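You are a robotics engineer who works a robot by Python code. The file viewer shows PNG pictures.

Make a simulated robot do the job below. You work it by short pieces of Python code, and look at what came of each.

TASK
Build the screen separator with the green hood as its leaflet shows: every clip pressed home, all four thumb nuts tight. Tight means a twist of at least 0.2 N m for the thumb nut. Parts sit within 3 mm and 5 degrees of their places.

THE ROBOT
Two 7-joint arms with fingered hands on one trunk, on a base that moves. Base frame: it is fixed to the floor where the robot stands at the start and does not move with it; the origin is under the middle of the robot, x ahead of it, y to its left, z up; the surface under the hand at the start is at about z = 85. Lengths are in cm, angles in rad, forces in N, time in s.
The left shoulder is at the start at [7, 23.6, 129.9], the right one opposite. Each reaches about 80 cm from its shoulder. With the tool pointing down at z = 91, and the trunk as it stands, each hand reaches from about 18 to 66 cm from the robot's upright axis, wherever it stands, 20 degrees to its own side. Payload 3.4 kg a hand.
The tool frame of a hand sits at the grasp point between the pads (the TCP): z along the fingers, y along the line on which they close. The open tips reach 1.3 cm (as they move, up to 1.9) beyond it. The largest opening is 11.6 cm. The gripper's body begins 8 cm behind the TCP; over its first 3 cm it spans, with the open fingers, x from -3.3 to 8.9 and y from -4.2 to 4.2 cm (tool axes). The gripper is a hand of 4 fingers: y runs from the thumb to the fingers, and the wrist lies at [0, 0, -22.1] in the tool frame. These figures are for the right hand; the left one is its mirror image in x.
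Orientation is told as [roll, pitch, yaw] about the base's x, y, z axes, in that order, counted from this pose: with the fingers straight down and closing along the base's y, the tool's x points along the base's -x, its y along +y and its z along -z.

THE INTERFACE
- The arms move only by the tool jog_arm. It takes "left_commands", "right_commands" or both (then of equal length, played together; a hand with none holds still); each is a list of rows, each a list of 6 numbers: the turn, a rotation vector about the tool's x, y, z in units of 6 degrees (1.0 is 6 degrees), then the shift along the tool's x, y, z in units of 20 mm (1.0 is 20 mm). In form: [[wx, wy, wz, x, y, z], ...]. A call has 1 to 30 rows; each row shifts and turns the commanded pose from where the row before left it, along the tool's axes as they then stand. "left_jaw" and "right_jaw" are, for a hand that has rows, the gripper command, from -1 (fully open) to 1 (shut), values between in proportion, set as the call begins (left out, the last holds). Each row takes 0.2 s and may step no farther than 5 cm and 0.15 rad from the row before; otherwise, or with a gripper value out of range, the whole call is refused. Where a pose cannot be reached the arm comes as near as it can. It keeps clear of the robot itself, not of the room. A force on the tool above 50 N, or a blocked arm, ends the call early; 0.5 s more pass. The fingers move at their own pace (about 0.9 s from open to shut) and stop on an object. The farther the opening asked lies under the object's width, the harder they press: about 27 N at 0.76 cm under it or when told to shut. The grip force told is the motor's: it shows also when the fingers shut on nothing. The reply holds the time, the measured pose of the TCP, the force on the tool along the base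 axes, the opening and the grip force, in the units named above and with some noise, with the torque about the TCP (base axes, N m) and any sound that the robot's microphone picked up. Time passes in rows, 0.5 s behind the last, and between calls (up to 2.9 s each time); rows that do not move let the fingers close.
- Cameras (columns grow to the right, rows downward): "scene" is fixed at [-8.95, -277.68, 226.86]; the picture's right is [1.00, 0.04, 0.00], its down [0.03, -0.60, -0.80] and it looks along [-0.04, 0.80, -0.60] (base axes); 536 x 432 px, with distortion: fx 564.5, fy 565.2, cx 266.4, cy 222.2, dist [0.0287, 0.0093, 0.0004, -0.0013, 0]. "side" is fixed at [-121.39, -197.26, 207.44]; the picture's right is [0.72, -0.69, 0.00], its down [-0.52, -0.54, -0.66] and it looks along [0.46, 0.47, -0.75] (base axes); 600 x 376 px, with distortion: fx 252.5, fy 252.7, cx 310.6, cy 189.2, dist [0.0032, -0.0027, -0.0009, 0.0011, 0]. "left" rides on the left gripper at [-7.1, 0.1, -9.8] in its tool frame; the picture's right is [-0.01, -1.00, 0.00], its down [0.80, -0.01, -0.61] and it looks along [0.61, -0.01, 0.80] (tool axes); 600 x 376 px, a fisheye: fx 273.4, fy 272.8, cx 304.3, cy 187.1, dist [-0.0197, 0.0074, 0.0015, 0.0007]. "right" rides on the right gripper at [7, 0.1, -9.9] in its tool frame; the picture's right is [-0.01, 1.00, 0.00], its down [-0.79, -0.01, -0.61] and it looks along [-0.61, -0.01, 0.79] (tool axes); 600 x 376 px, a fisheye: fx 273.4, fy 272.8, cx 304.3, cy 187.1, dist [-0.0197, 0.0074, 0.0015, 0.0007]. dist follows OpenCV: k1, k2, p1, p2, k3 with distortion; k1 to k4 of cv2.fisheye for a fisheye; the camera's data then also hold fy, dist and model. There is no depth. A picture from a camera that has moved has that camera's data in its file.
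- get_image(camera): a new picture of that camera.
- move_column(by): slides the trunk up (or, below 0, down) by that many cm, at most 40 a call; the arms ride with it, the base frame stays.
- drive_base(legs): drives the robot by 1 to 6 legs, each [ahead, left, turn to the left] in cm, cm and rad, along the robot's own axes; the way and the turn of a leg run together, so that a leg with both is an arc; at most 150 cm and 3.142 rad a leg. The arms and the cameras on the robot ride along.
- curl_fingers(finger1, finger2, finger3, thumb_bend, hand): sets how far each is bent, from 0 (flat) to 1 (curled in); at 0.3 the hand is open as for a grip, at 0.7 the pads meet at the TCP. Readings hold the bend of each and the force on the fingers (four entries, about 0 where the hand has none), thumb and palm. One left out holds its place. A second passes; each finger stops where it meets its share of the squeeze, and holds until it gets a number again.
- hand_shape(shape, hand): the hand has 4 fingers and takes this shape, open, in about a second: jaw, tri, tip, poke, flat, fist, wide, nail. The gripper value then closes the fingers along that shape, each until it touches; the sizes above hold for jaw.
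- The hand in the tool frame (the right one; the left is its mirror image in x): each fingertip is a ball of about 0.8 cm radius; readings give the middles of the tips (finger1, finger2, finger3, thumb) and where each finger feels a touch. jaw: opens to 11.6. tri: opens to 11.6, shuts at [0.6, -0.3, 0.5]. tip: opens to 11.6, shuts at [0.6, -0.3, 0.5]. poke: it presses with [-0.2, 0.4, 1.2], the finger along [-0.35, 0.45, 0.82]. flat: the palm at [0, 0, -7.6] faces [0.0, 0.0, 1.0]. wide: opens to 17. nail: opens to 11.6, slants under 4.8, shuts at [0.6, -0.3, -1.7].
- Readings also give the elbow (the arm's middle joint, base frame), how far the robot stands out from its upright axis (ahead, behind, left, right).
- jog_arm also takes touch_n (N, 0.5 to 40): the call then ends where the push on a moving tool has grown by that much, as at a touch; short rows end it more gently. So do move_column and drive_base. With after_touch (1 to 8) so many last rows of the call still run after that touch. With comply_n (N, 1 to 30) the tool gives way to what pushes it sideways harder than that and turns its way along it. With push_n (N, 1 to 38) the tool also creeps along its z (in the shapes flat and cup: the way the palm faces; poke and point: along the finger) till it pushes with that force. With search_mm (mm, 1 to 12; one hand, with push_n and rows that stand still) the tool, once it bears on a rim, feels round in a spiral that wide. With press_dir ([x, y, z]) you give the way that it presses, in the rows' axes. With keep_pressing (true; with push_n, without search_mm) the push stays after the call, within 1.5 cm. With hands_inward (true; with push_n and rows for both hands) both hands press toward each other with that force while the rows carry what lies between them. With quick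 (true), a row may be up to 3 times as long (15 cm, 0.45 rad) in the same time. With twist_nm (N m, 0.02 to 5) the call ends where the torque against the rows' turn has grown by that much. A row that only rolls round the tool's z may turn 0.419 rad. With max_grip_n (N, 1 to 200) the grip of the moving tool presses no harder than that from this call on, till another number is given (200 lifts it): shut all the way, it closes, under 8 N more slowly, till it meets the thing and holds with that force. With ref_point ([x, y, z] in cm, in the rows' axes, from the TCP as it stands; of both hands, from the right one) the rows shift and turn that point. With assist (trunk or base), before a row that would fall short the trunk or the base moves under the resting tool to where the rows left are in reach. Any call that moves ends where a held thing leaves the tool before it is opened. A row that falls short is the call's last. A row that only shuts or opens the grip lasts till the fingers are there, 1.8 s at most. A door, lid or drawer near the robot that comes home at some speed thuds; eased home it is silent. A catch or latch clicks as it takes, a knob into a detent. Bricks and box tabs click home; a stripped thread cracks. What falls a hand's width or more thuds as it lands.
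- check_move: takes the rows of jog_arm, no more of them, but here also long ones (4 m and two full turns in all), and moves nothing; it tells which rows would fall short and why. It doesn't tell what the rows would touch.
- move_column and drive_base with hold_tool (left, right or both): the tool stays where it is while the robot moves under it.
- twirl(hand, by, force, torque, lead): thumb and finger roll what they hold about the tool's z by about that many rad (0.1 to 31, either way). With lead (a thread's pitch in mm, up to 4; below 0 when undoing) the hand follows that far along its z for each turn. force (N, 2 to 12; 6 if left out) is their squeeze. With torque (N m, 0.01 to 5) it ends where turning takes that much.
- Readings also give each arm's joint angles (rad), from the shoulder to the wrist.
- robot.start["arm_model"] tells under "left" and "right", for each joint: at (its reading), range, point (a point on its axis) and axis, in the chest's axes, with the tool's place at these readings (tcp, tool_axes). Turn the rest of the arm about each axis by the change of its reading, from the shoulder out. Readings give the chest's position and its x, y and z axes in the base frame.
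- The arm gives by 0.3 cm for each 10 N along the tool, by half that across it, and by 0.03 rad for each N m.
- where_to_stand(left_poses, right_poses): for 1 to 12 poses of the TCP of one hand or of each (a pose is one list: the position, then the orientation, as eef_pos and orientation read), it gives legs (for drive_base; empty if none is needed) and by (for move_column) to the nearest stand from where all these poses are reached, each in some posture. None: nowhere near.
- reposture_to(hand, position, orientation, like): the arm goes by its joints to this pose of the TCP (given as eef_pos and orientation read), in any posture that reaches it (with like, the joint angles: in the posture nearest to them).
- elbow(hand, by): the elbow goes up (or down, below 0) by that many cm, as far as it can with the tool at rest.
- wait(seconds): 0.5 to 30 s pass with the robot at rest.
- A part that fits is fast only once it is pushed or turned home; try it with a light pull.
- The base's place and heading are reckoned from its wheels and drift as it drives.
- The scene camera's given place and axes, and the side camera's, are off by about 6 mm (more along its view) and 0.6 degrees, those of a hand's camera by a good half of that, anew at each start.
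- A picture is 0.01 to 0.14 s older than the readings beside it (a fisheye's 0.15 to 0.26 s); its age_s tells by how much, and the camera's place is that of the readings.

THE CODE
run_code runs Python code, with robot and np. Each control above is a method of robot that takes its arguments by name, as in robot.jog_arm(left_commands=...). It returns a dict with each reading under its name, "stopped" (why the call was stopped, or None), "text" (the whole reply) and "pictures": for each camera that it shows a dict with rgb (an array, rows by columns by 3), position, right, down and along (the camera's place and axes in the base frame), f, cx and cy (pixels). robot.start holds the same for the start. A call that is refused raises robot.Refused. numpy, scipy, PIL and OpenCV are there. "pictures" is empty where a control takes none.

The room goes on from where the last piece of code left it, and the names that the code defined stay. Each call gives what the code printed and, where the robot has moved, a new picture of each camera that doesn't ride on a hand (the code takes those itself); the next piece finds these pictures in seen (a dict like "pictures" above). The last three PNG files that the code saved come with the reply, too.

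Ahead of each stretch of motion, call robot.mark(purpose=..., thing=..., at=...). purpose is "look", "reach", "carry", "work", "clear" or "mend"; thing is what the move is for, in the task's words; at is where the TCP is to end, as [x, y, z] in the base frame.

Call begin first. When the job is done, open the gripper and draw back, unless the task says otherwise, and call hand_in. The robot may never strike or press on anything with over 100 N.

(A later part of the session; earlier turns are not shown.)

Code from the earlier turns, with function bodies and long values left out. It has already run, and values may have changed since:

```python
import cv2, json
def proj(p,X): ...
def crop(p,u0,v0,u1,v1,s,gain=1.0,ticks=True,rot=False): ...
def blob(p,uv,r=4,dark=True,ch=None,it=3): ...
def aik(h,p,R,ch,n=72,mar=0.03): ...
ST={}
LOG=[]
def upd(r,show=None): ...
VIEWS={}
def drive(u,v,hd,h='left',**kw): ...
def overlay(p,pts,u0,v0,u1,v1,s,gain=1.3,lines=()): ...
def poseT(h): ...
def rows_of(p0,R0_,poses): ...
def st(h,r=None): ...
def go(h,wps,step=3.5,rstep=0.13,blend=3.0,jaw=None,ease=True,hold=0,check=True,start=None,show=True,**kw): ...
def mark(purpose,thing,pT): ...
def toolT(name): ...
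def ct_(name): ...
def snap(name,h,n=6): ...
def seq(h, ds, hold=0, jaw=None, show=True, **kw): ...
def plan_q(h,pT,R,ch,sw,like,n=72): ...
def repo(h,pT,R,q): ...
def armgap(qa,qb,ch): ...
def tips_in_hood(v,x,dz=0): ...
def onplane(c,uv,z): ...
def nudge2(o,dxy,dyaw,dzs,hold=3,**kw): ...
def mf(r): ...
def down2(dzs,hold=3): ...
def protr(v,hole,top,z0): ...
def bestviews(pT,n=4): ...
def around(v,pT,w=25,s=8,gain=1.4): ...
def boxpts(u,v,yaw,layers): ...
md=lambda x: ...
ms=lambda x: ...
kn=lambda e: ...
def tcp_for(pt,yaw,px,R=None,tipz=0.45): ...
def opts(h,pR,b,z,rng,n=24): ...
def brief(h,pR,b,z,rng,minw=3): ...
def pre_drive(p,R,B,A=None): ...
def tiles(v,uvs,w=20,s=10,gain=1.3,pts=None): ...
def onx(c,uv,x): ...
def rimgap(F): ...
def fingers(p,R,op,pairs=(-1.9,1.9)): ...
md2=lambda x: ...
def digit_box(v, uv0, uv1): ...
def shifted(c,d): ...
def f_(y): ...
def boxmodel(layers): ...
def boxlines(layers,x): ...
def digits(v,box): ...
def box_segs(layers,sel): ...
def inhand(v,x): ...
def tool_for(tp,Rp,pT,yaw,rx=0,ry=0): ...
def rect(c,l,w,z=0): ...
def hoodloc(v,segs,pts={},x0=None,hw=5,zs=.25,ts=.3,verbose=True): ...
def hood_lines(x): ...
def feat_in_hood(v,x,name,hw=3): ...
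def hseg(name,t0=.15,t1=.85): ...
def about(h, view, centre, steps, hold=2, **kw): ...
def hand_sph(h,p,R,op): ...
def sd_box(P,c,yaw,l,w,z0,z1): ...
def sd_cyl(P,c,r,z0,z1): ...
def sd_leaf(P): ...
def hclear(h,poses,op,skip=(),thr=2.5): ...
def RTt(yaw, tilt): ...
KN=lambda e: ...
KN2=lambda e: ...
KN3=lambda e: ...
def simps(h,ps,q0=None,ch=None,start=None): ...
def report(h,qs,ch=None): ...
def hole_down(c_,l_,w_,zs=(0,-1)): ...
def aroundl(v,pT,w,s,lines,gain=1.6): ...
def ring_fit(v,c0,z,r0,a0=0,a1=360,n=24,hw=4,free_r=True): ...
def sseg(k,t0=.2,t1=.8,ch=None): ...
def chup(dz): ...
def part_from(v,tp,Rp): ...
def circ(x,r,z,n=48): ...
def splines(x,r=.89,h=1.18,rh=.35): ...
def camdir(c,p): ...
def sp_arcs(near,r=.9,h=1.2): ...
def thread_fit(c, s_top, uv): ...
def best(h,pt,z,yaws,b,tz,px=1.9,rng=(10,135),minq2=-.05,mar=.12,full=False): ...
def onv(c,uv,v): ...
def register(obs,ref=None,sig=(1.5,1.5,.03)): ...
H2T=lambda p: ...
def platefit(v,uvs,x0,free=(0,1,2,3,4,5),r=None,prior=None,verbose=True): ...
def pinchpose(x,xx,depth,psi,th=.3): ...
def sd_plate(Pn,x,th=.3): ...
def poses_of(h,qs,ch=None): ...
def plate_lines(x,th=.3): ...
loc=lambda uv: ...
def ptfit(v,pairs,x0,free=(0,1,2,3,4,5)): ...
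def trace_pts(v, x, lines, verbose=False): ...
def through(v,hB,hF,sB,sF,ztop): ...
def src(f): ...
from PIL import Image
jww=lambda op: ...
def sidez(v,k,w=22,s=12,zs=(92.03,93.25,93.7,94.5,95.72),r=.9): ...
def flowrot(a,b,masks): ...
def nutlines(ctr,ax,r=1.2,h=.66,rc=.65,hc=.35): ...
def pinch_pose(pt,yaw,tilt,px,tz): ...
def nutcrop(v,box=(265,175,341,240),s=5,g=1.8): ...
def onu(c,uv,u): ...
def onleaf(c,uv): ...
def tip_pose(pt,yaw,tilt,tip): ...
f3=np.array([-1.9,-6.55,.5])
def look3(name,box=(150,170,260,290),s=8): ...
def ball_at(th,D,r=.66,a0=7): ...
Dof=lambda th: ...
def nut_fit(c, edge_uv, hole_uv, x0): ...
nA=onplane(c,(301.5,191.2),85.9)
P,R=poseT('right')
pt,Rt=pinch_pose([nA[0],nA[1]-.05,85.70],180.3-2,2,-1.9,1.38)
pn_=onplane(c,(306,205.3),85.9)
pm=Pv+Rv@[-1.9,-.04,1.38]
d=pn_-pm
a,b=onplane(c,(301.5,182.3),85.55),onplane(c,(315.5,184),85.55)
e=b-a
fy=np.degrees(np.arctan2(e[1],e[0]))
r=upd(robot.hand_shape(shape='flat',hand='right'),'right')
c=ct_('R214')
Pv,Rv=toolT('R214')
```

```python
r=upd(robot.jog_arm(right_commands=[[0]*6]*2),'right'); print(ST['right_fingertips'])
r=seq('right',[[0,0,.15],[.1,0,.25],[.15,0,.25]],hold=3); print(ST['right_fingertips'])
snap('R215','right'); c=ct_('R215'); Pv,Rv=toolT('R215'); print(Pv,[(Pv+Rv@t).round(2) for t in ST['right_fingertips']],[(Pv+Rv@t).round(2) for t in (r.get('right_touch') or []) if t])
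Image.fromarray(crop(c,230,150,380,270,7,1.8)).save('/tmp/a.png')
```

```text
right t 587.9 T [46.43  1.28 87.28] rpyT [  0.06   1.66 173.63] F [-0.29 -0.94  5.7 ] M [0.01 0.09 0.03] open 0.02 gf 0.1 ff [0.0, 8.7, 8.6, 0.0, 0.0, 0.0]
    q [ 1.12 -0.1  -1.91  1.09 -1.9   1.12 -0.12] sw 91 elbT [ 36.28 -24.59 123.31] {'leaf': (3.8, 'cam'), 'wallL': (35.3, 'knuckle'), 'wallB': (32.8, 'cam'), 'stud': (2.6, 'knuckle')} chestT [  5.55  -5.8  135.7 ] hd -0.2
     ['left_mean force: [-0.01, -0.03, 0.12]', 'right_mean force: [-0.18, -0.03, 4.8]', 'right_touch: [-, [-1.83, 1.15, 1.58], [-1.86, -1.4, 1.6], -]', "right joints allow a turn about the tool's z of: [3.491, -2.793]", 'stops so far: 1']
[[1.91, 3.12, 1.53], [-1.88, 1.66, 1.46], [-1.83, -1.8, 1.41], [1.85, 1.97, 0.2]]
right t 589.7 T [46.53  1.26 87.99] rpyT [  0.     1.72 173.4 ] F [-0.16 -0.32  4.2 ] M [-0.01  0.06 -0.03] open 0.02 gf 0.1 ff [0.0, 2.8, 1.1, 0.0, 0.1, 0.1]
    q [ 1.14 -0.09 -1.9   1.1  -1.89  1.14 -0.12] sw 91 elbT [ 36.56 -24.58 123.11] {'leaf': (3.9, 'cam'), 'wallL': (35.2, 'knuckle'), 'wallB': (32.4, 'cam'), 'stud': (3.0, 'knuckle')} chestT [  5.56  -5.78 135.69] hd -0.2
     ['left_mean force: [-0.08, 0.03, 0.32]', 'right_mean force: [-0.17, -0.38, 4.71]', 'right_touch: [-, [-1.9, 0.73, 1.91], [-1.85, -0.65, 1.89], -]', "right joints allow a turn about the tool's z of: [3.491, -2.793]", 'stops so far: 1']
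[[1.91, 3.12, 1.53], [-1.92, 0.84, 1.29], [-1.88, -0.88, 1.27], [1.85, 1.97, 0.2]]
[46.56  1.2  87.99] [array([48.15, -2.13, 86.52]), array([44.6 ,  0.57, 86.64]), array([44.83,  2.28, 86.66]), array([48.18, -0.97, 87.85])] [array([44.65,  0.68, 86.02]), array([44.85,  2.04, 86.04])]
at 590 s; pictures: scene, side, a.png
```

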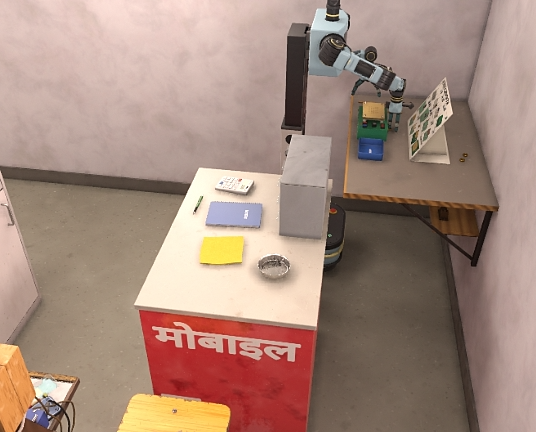

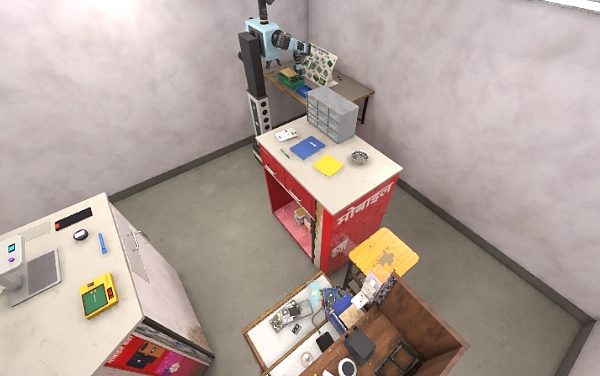

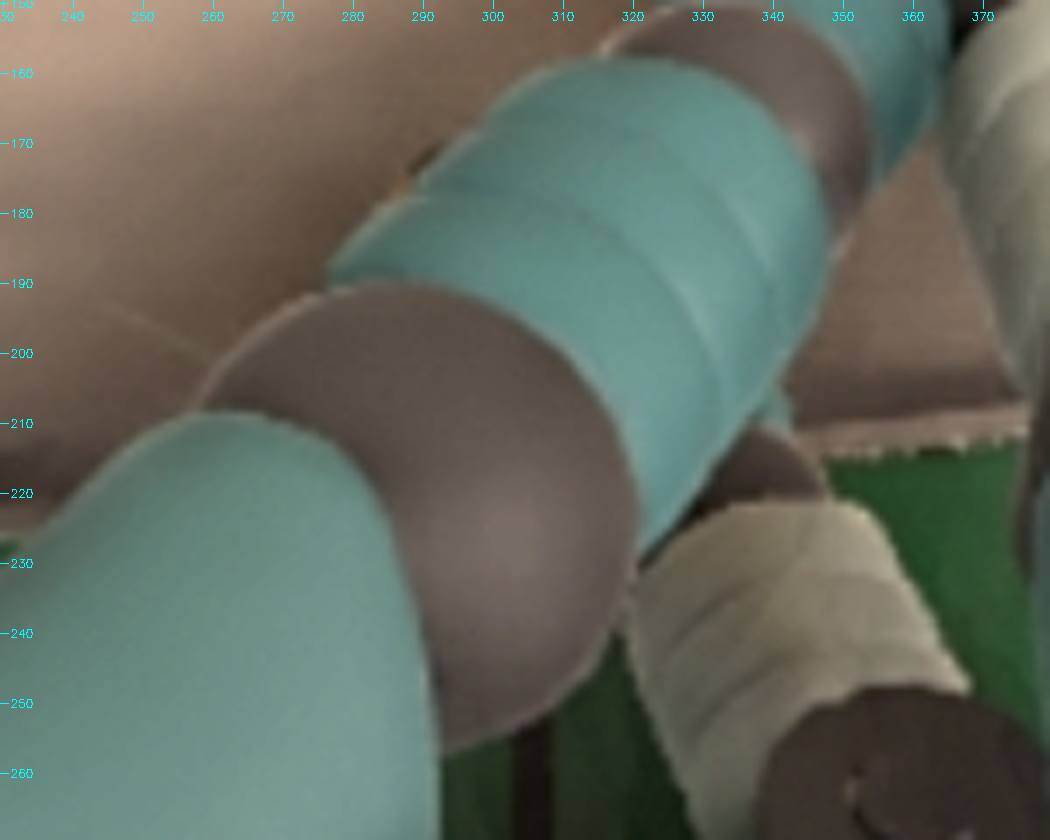

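```python
P,R=poseT('right')
pt,Rt=pinch_pose([46.9,1.4,87.3],180.4,8,-1.9,1.42)
mark('mend','thumb nut',[48.7,-5.1,86.6])
go('right',[(P+[0,0,.7],R),(pt,Rt)],step=1.6,rstep=.1,blend=.5)
r=upd(robot.hand_shape(shape='jaw',hand='right'),'right')
snap('R216','right')
c=ct_('R216'); Pv,Rv=toolT('R216'); print(Pv,ST['right_fingertips'])
Image.fromarray(around('R216',[44.6,1.4,85.6],35,13,1.9)).save('/tmp/b.png')
```

```text
right t 591.0 T [48.63  1.48 88.63] rpyT [  -0.11    8.14 -179.5 ] F [ 0.24 -1.18 -0.4 ] M [ 0.02  0.01 -0.02] open 0.02 gf 0.0 ff [0.1, 0.0, 0.0, 0.0, 0.0, 0.0]
    q [ 1.18 -0.09 -1.94  1.14 -1.98  1.09 -0.15] sw 88 elbT [ 36.82 -24.56 124.68] {'leaf': (3.8, 'tip'), 'wallL': (35.1, 'knuckle'), 'wallB': (31.7, 'cam'), 'stud': (4.6, 'knuckle')} chestT [  5.54  -5.76 135.61] hd -0.2
     ["right joints allow a turn about the tool's z of: [3.491, -2.793]", 'stops so far: 1']
right t 591.9 T [48.63  1.49 88.64] rpyT [  -0.11    8.14 -179.55] F [-0.87 -0.31  0.2 ] M [ 0.   -0.02  0.02] open 11.56 gf 0.1 ff [0.1, 0.0, 0.0, 0.0, 0.0, 0.0]
    q [ 1.18 -0.09 -1.94  1.14 -1.98  1.09 -0.15] sw 88 elbT [ 36.82 -24.56 124.68] {'leaf': (3.8, 'tip'), 'wallL': (35.1, 'knuckle'), 'wallB': (31.8, 'cam'), 'stud': (4.6, 'knuckle')} chestT [  5.53  -5.76 135.61] hd -0.2
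     ['stops so far: 1']
[48.61  1.53 88.71] [[1.89, 6.07, 0.77], [-1.89, 6.1, 0.71], [-1.85, -6.33, 0.61], [1.94, -6.44, 0.66]]
at 592 s; pictures: scene, side, b.png
```

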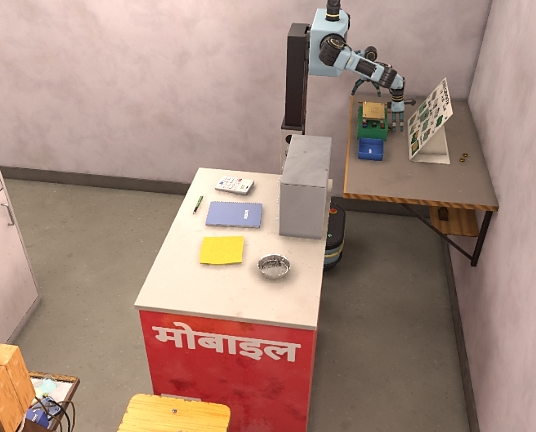

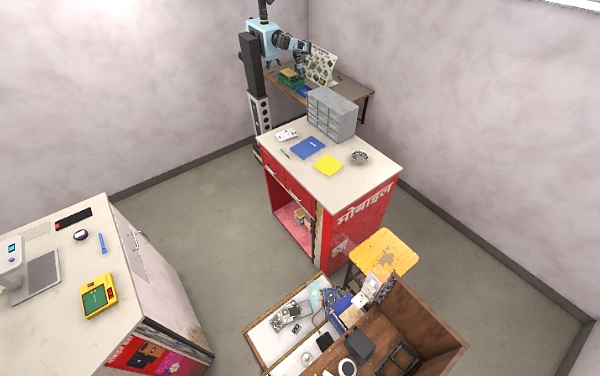

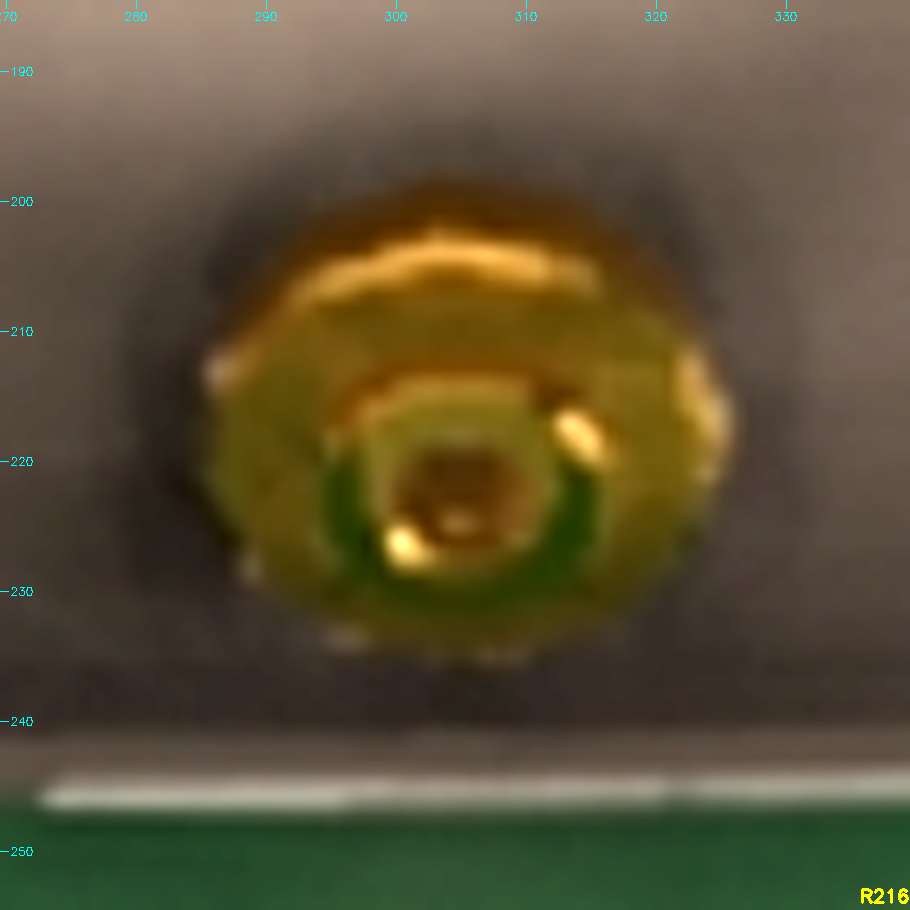

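```python
nA=onplane(c,(305.2,222.7),85.9); print('nut',nA,'wall',onplane(c,(301,246),85.83))
P,R=poseT('right')
pt,Rt=tip_pose([nA[0]+2.4,nA[1]+.1,85.95],180.4,14,f3); print(pt,hclear('right',[(pt,Rt),tip_pose([45.8,1.6,85.65],180.4,14,f3),tip_pose([45,1.6,87.5],180.4,-14,f3)],11.5,skip=('nutA','table')))
go('right',[(pt+P-Pv+[0,.3,1.6],Rt),(pt+P-Pv,Rt)],step=2.2,blend=1,hold=0)
r=seq('right',[[0,0,-.15],[0,0,-.1],[0,0,-.1],[0,0,-.1]],touch_n=3); print(ST['right_fingertips'])
c,Pv,Rv=look3('R217')
t3=Pv+Rv@np.array([-1.92,-6.58,.46])
im=overlay(c,{'f3':t3},150,185,240,280,11,1.8,lines=nutlines(np.r_[nA[:2],85.27],[0,0,1.],h=.69,hc=.3))
uv=(proj(c,t3)-[150,185]+.5)*11; cv2.circle(im,tuple(np.round(uv).astype(int)),int(273*.78/np.linalg.norm(t3-c['position'])*11),(255,255,0),1)
Image.fromarray(im).save('/tmp/a.png'); print(t3)
```

```text
nut [44.63  1.4  85.9 ] wall [42.67  1.67 85.83]
[48.8  -5.03 86.89] {'leaf': -0.01, 'table': -0.18, 'hood': 0.04, 'disp': 1.28, 'gold': 1.09, 'sBR': 1.73, 'spBR': 2.01}
right t 593.5 T [48.67 -5.04 86.98] rpyT [  -0.17   13.92 -179.55] F [-0.5   0.85  0.8 ] M [ 0.   -0.01 -0.01] open 11.56 gf 0.0 ff [0.0, 0.1, 0.0, 0.0, 0.1, 0.0]
    q [ 1.21  0.12 -2.04  1.4  -2.17  1.02  0.02] sw 83 elbT [ 37.11 -30.55 124.61] {'leaf': (2.8, 'tip'), 'wallL': (41.9, 'knuckle'), 'wallB': (32.9, 'cam'), 'stud': (1.8, 'hand')} chestT [  5.53  -5.8  135.61] hd -0.2
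     ["right joints allow a turn about the tool's z of: [3.491, -3.142]", 'stops so far: 1']
right t 594.5 T [48.79 -5.11 86.65] rpyT [  -0.17   13.92 -179.55] F [ 1.02 -0.08  1.4 ] M [0.   0.05 0.03] open 11.56 gf 0.1 ff [0.1, 1.0, 1.2, 0.0, 0.0, 0.0]
    q [ 1.2   0.12 -2.04  1.38 -2.17  1.01  0.01] sw 83 elbT [ 37.33 -30.21 124.47] {'leaf': (2.7, 'tip'), 'wallL': (41.8, 'knuckle'), 'wallB': (32.9, 'cam'), 'stud': (1.7, 'hand')} chestT [  5.5   -5.81 135.62] hd -0.2
     ['right_touch: [-, [-2.01, 6.61, 1.05], [-2.01, -6.68, 1.22], -]', "right joints allow a turn about the tool's z of: [3.491, -3.142]", 'stops so far: 1']
[[1.8, 6.56, 0.52], [-1.91, 6.59, 0.46], [-1.97, -6.62, 0.53], [1.91, -6.66, 0.47]]
ball [46.94  1.55 85.68] touch [array([ 47.13, -11.68,  85.14]), array([47.06,  1.61, 85.  ])]
[46.97  1.51 85.76]
at 595 s; pictures: scene, side, a.png
```

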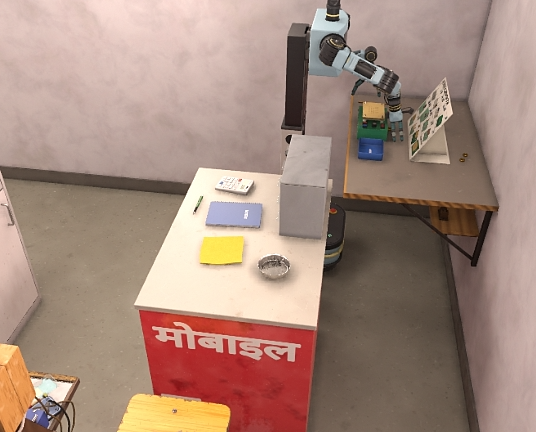

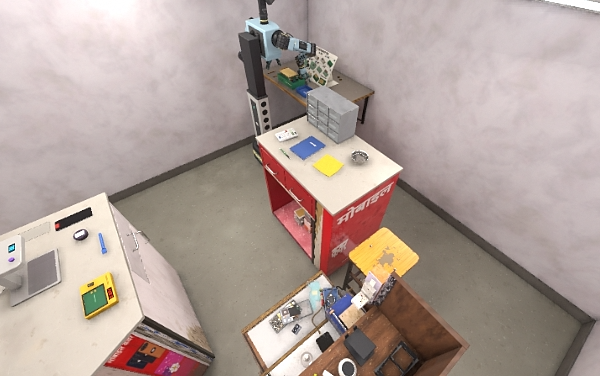

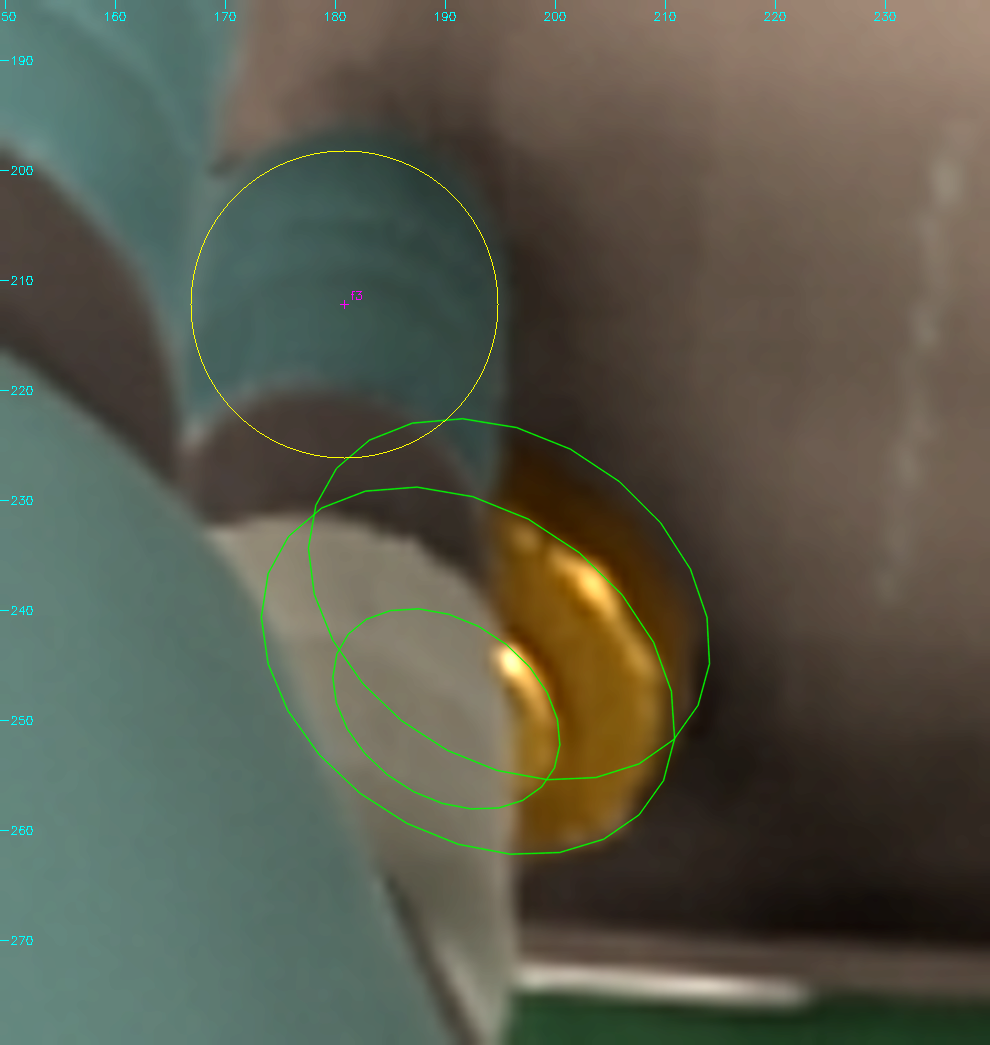

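```python
r=seq('right',[[-.35,0,.03],[-.35,0,0],[-.2,0,0],[-.14,0,0],[-.12,0,0],[-.1,0,0],[-.1,0,0],[-.1,0,0],[-.1,0,0]],touch_n=3); print(ST['right_fingertips'])
P,R=poseT('right'); B0=P+R@f3; print('ball',B0)
if B0[0]<45.95 and r.get('right_touch') and r['right_touch'][2]:
    Dof=lambda th:28*min(th,56)/56; b0=ball_at(0,0,r=.7)
    ths=[0,2,6,10.5,15,20,25,30,35,40,45,50,54,58,61]
    ps=[tip_pose(B0+[ball_at(t,Dof(t),r=.7)[0]-b0[0]-.04,0,ball_at(t,Dof(t),r=.7)[1]-b0[1]],180.2,14-Dof(t),f3) for t in ths]
    print(ball_at(61,28,r=.7))
    r=upd(robot.jog_arm(right_commands=rows_of(P,R,ps),push_n=2.5,press_dir=[-1,0,0]),'right')
c,Pv,Rv=look3('R218',(160,170,230,240),13)
```

```text
right t 596.7 T [47.62 -5.16 86.62] rpyT [  -0.06   13.87 -179.73] F [ 1.64 -0.21  2.  ] M [ 0.   -0.02 -0.08] open 11.53 gf 0.0 ff [0.1, 0.9, 2.3, 0.1, 0.0, 0.1]
    q [ 1.2   0.13 -2.04  1.43 -2.2   1.03  0.06] sw 84 elbT [ 37.12 -30.62 124.31] {'leaf': (3.7, 'tip'), 'wallL': (41.8, 'knuckle'), 'wallB': (34.0, 'cam'), 'stud': (0.6, 'hand')} chestT [  5.55  -5.79 135.61] hd -0.2
    STOPPED: stopped in row 8 (right hand): the force on the tool changed by as much as was asked; the commanded pose now lies on the row's line, as far along as the tool got
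     ['right_touch: [-, [-1.98, 6.68, 1.07], [-2.37, -6.56, 0.5], -]', "right joints allow a turn about the tool's z of: [3.491, -3.316]", 'stops so far: 1', "stopped in row 8 (right hand): the force on the tool changed by as much as was asked; the commanded pose now lies on the row's line, as far along as the tool got"]
[[1.8, 6.56, 0.52], [-1.95, 6.6, 0.33], [-1.96, -6.68, 0.38], [1.91, -6.66, 0.47]]
ball [45.87  1.38 85.69]
[2.33 2.49]
right t 600.1 T [47.01 -5.04 87.28] rpyT [ -0.29 -13.92 179.99] F [ 2.74 -0.17  1.4 ] M [ 0.02  0.04 -0.13] open 11.61 gf 0.1 ff [0.0, 0.0, 1.9, 0.0, 0.0, 0.0]
    q [ 1.12  0.01 -1.83  0.95 -1.6   1.24 -0.6 ] sw 90 elbT [ 36.58 -27.22 123.01] {'leaf': (-0.6, 'cam'), 'wallL': (41.7, 'knuckle'), 'wallB': (29.1, 'cam'), 'stud': (4.6, 'tip')} chestT [  5.58  -5.81 135.61] hd -0.2
     ['right_touch: [-, -, [-2.06, -6.58, 1.12], -]', "right joints allow a turn about the tool's z of: [3.491, -2.269]", 'stops so far: 1']
ball [45.12  1.54 87.24] touch [array([44.79,  1.57, 86.68])]
at 600 s; pictures: scene, side, a.png
```

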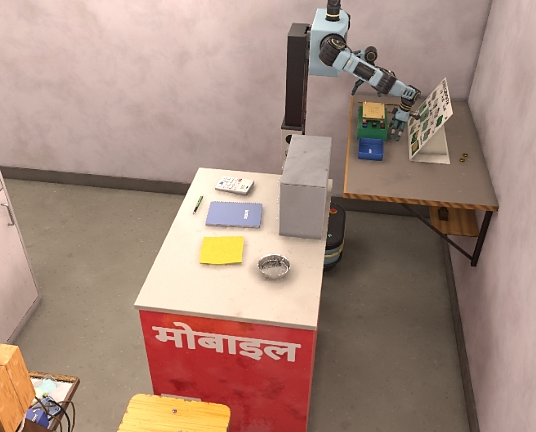

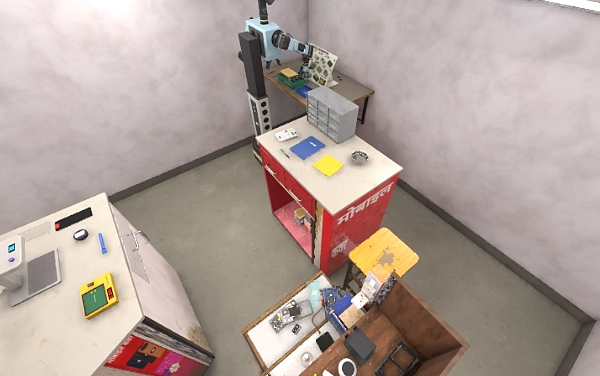

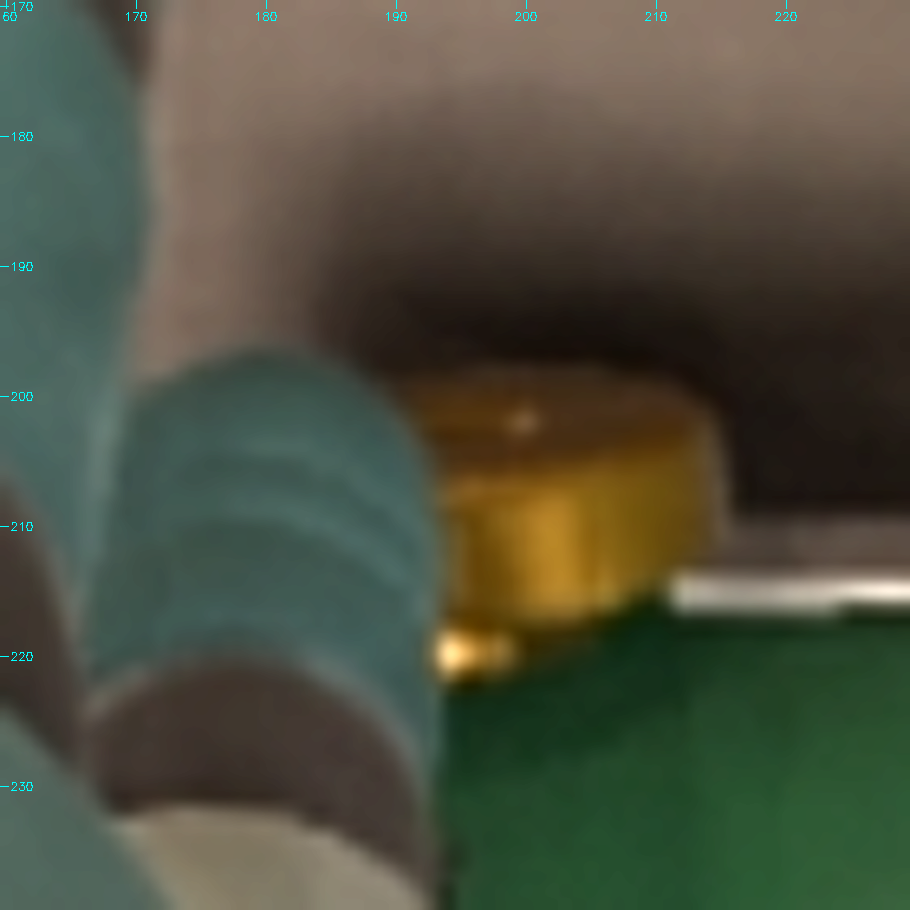

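```python
def lean_model(th,x0,v,wall):
    t=np.radians(th); e=np.array([np.cos(t),0,np.sin(t)]); ax=np.array([-np.sin(t),0,np.cos(t)]); foot=np.array([wall+x0,v,84.93]); return foot+e*1.19+ax*.345,ax,foot+2.38*e
wall=onplane(c,(225,215.5),85.83)[0]; print('wall',wall)
ims=[]
for th in (47,52,57):
    ctr,ax,edge=lean_model(th,.69*np.sin(np.radians(th)),1.4,wall); ball=Pv+Rv@np.array([-1.93,-6.6,.47]); d=ball-edge
    print(th,'edge',edge.round(2),'ball-edge',d.round(2),'e_n %.0f'%np.degrees(np.arctan2(d[2],d[0])),'dist %.2f'%np.hypot(d[0],d[2]))
    ims.append(overlay(c,{},175,187,225,232,8,2.0,lines=nutlines(ctr,ax,h=.69,hc=.3)))
Image.fromarray(np.hstack(ims)).save('/tmp/a.png')
```

```text
wall 42.59479909316881
47 edge [44.72  1.4  86.67] ball-edge [0.35 0.18 0.6 ] e_n 60 dist 0.70
52 edge [44.6   1.4  86.81] ball-edge [0.47 0.18 0.47] e_n 45 dist 0.66
57 edge [44.47  1.4  86.93] ball-edge [0.6  0.18 0.35] e_n 30 dist 0.70
at 600 s; pictures: a.png
```

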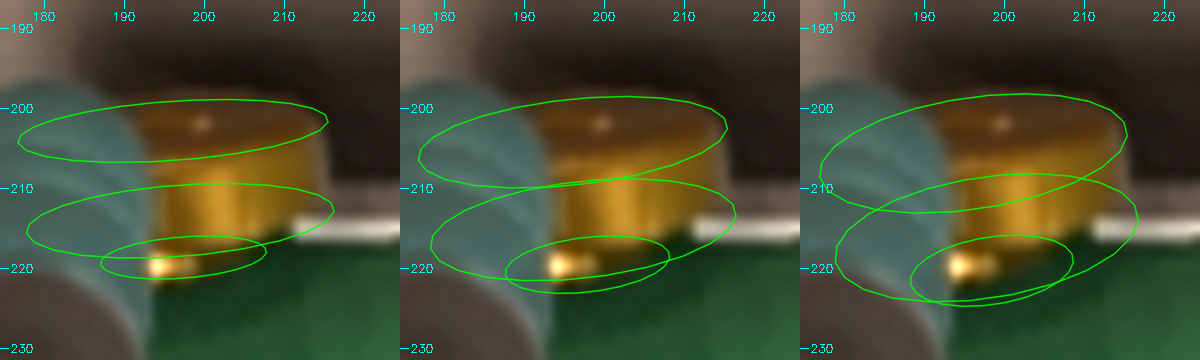

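```python
P,R=poseT('right'); B0=P+R@f3
prof=[(.07,.07,-14.8),(.16,.15,-16),(.25,.23,-17.2),(.33,.3,-18.3),(.39,.35,-19)]
ps=[tip_pose(B0+[-a,-.06*a/.39,b],180.1,t,f3) for a,b,t in prof]
r=upd(robot.jog_arm(right_commands=rows_of(P,R,ps),push_n=2,press_dir=(R.T@[-1,0,0]).round(3).tolist()),'right')
def lean_look(name,ths,x0f=lambda t:max(.69*np.sin(min(t,1.0)),.99*np.sin(t)-.54*np.cos(t))):
    c,Pv,Rv=look3(name,(160,160,230,230),13); wall=onplane(c,(235,0)+np.array([0,proj(c,np.array([42.62,-.8,85.83]))[1]]),85.83)[0]
    ims=[]; ball=Pv+Rv@np.array([-1.93,-6.6,.47]); print('ball',ball.round(2))
    for th in ths:
        ctr,ax,edge=lean_model(th,x0f(np.radians(th)),1.4,42.6); d=ball-edge
        print(th,'edge',edge.round(2),'e_n %.0f'%np.degrees(np.arctan2(d[2],d[0])),'dist %.2f'%np.hypot(d[0],d[2]))
        uv=np.round(proj(c,ctr)).astype(int)
        ims.append(overlay(c,{},uv[0]-22,uv[1]-24,uv[0]+28,uv[1]+24,8,2.0,lines=nutlines(ctr,ax,h=.69,hc=.3)))
    Image.fromarray(np.hstack(ims)).save('/tmp/b.png'); return c,Pv,Rv
c,Pv,Rv=lean_look('R219',(56,61,66))
```

```text
right t 601.8 T [46.74 -4.99 87.59] rpyT [  0.29 -19.02 179.87] F [ 1.74 -0.19  1.5 ] M [ 0.07  0.01 -0.12] open 11.61 gf 0.1 ff [0.1, 0.0, 2.1, 0.1, 0.0, 0.0]
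    q [ 1.09 -0.05 -1.8   0.8  -1.52  1.32 -0.71] sw 92 elbT [ 36.07 -25.56 122.47] {'leaf': (-1.6, 'cam'), 'wallL': (41.8, 'knuckle'), 'wallB': (28.6, 'cam'), 'stud': (4.4, 'tip')} chestT [  5.59  -5.79 135.61] hd -0.2
     ['right_touch: [-, -, [-2.02, -6.61, 1.05], -]', "right joints allow a turn about the tool's z of: [3.665, -2.269]", 'stops so far: 1']
ball [44.82  1.58 87.68] touch [array([44.51,  1.63, 87.2 ])]
ball [44.78  1.62 87.72]
56 edge [44.5  1.4 86.9] e_n 71 dist 0.86
61 edge [44.36  1.4  87.01] e_n 59 dist 0.82
66 edge [44.25  1.4  87.1 ] e_n 49 dist 0.81
at 602 s; pictures: scene, side, a.png, b.png
```

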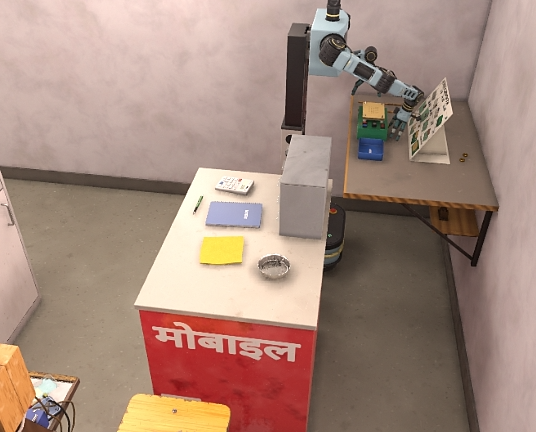

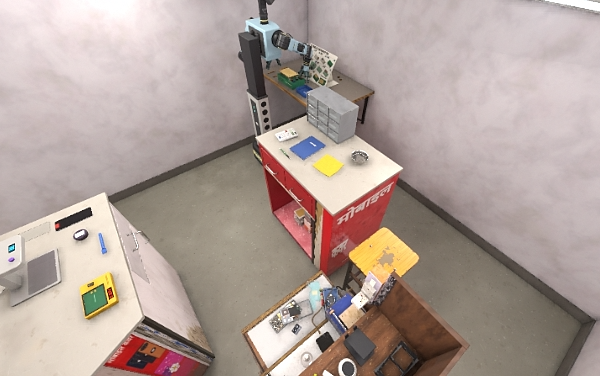

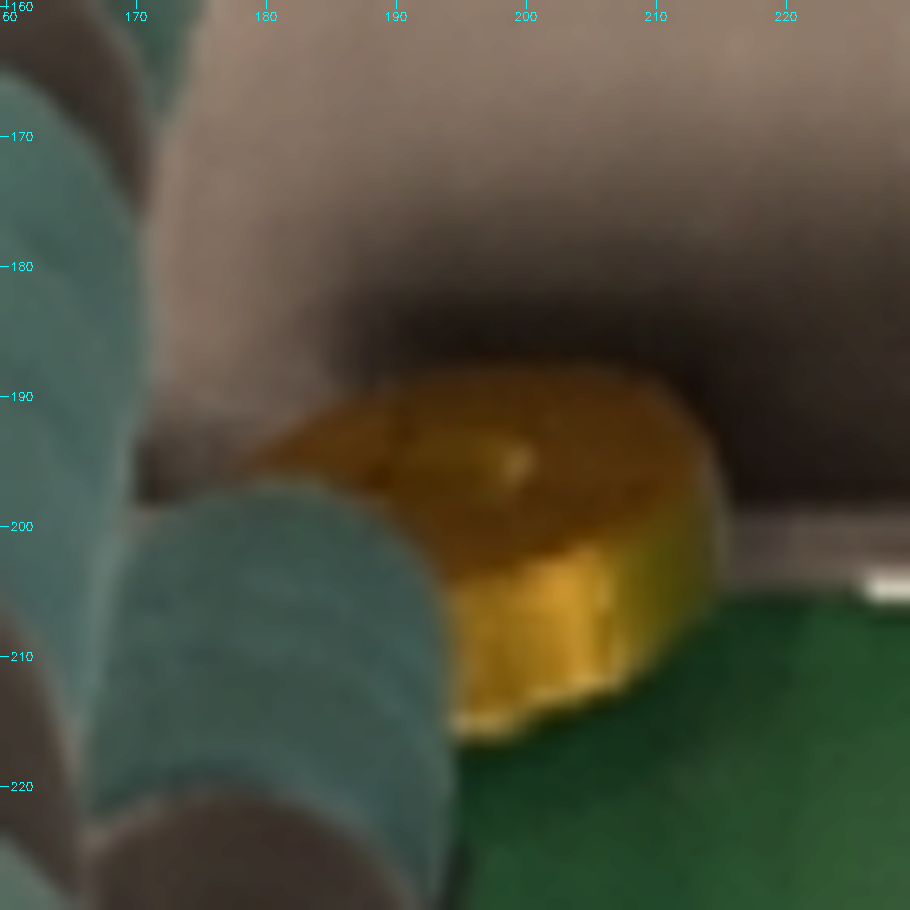

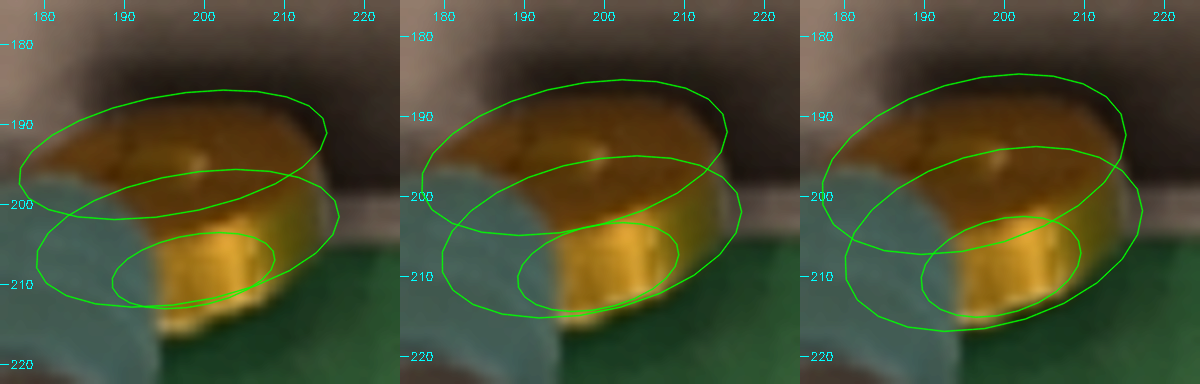

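```python
import time
r=LOG[-1]
c,Pv,Rv=lean_look('R220',[55,60,65])
Image.fromarray(VIEWS['R220']['p']['rgb']).resize((1200,752)).save('/tmp/c.png')
st('right'); st('left')
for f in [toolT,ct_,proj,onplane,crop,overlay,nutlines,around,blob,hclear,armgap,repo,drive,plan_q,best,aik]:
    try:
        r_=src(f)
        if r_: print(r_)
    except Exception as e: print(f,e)
```

```text
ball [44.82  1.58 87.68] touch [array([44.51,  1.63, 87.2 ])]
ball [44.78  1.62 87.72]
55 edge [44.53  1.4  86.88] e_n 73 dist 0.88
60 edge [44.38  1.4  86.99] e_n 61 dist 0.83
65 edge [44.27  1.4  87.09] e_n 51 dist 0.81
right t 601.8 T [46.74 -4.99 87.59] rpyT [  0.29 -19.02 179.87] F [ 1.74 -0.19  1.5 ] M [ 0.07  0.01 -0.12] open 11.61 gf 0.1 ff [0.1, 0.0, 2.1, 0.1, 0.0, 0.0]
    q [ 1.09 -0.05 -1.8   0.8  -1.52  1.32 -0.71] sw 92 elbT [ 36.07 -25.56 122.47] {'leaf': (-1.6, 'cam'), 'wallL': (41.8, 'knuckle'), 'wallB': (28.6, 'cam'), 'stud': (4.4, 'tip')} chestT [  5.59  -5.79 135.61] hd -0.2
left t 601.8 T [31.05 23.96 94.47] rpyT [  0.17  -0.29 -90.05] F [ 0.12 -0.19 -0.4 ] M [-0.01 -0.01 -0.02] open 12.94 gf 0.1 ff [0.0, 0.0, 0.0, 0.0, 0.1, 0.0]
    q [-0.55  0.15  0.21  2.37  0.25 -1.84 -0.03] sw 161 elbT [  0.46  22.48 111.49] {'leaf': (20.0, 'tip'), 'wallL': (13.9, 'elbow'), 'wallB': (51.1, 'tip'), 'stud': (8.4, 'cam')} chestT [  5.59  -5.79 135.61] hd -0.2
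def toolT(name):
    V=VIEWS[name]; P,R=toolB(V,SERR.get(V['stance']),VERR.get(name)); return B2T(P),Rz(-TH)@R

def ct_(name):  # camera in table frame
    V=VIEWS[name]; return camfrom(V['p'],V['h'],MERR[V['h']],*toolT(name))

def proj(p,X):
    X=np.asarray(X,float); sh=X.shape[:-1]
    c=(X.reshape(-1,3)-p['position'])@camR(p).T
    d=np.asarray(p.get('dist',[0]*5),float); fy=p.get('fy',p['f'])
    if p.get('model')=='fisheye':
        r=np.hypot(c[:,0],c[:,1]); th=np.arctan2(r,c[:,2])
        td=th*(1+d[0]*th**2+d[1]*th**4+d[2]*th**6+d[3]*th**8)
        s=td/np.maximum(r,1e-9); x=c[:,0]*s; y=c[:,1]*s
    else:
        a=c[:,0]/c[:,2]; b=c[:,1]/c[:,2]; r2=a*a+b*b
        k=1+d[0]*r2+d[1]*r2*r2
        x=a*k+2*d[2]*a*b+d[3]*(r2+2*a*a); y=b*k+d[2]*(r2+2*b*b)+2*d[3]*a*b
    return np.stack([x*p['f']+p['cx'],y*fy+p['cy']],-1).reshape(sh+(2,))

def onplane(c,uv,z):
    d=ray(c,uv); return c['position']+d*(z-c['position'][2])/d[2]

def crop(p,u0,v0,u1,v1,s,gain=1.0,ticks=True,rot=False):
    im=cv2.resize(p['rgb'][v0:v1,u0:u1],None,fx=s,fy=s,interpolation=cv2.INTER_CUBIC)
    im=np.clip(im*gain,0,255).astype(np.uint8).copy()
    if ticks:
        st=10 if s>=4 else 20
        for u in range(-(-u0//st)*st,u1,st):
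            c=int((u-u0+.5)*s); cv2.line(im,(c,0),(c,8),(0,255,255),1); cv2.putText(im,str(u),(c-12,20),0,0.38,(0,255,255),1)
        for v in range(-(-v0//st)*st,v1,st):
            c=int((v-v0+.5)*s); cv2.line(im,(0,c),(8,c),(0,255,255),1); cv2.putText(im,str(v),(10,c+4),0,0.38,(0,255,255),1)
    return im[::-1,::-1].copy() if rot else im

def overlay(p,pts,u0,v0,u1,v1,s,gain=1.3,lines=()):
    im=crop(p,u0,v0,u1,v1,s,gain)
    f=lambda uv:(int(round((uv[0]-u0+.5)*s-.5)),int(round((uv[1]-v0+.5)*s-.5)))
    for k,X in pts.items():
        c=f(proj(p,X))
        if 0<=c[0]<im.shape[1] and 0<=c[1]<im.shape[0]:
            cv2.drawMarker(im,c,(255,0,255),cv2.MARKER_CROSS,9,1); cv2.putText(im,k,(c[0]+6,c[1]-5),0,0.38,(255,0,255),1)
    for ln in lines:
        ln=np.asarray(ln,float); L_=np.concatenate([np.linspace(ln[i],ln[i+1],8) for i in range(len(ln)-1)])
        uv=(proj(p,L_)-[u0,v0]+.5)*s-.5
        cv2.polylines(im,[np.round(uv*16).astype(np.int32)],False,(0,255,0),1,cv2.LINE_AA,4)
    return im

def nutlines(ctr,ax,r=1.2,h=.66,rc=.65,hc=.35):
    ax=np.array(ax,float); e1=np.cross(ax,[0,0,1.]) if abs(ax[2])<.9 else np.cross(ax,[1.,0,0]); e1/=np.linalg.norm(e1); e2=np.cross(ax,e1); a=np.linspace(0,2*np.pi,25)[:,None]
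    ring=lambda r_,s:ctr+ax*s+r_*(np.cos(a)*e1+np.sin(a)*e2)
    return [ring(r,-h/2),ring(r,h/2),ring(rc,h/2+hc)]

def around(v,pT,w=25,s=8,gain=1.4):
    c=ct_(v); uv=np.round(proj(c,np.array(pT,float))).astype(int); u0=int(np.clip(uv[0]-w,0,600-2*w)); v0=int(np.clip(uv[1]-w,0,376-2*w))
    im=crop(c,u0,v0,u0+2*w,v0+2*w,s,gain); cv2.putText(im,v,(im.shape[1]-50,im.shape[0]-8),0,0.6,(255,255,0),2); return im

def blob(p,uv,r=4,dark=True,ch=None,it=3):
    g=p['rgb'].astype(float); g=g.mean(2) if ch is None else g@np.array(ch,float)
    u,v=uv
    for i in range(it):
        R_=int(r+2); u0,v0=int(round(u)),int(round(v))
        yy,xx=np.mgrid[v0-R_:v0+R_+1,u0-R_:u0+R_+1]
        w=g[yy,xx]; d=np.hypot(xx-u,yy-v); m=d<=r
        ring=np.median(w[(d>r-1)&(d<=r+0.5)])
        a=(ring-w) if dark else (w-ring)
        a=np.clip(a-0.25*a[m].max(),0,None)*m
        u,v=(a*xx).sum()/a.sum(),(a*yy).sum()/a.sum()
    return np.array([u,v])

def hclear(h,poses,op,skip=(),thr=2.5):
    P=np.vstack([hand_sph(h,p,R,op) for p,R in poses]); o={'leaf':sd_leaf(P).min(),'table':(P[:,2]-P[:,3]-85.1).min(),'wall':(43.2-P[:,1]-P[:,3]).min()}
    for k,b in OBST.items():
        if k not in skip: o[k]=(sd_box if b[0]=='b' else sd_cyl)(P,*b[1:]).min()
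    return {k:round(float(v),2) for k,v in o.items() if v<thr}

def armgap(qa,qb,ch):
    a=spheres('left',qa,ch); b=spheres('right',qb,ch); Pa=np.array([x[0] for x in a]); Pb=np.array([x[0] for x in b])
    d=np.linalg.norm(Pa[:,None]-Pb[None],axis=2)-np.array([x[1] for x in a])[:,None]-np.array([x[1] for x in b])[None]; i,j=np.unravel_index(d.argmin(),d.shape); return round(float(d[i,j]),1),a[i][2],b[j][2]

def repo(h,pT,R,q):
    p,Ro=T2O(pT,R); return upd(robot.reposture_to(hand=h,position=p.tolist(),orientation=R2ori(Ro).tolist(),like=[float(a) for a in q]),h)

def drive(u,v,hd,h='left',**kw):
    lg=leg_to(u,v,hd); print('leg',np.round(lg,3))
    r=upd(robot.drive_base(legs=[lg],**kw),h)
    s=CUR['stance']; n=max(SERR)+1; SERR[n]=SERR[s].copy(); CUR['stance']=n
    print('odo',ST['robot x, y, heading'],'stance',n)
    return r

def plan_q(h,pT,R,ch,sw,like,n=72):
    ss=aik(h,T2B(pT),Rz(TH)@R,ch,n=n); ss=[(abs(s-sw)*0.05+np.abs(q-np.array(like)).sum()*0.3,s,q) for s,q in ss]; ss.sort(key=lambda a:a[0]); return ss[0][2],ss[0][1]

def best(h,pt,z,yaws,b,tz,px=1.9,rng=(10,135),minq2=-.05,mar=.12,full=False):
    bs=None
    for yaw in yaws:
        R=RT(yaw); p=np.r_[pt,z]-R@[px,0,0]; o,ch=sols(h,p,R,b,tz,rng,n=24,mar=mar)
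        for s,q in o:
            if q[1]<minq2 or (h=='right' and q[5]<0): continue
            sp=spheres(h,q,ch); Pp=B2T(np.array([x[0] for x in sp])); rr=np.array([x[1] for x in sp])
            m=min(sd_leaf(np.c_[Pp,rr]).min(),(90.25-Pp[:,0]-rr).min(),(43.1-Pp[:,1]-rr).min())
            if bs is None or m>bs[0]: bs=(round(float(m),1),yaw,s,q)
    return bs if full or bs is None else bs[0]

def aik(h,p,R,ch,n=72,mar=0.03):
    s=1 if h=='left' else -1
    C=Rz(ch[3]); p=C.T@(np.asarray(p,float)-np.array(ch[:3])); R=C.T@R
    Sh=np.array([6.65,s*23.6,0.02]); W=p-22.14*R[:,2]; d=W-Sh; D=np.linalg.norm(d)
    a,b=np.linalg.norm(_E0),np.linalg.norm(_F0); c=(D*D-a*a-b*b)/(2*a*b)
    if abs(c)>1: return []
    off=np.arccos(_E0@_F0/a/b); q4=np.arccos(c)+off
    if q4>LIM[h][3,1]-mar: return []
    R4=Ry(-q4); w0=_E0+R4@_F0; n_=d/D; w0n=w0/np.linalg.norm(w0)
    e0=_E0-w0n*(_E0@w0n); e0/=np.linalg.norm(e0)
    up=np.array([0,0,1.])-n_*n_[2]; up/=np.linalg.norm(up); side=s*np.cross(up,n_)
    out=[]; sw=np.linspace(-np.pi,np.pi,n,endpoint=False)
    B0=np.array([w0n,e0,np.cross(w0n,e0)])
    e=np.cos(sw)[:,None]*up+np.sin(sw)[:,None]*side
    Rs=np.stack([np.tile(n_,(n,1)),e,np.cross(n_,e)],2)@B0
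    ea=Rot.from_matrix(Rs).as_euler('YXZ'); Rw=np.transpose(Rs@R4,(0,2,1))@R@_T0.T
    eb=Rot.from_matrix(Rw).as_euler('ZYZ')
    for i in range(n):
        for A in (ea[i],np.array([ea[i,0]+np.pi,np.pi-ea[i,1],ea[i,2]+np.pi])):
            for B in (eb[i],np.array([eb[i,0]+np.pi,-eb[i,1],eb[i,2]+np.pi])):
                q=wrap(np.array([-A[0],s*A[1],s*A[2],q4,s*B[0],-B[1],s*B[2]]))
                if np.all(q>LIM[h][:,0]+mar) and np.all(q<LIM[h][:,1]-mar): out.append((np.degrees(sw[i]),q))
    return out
at 602 s; pictures: a.png, b.png, c.png
```

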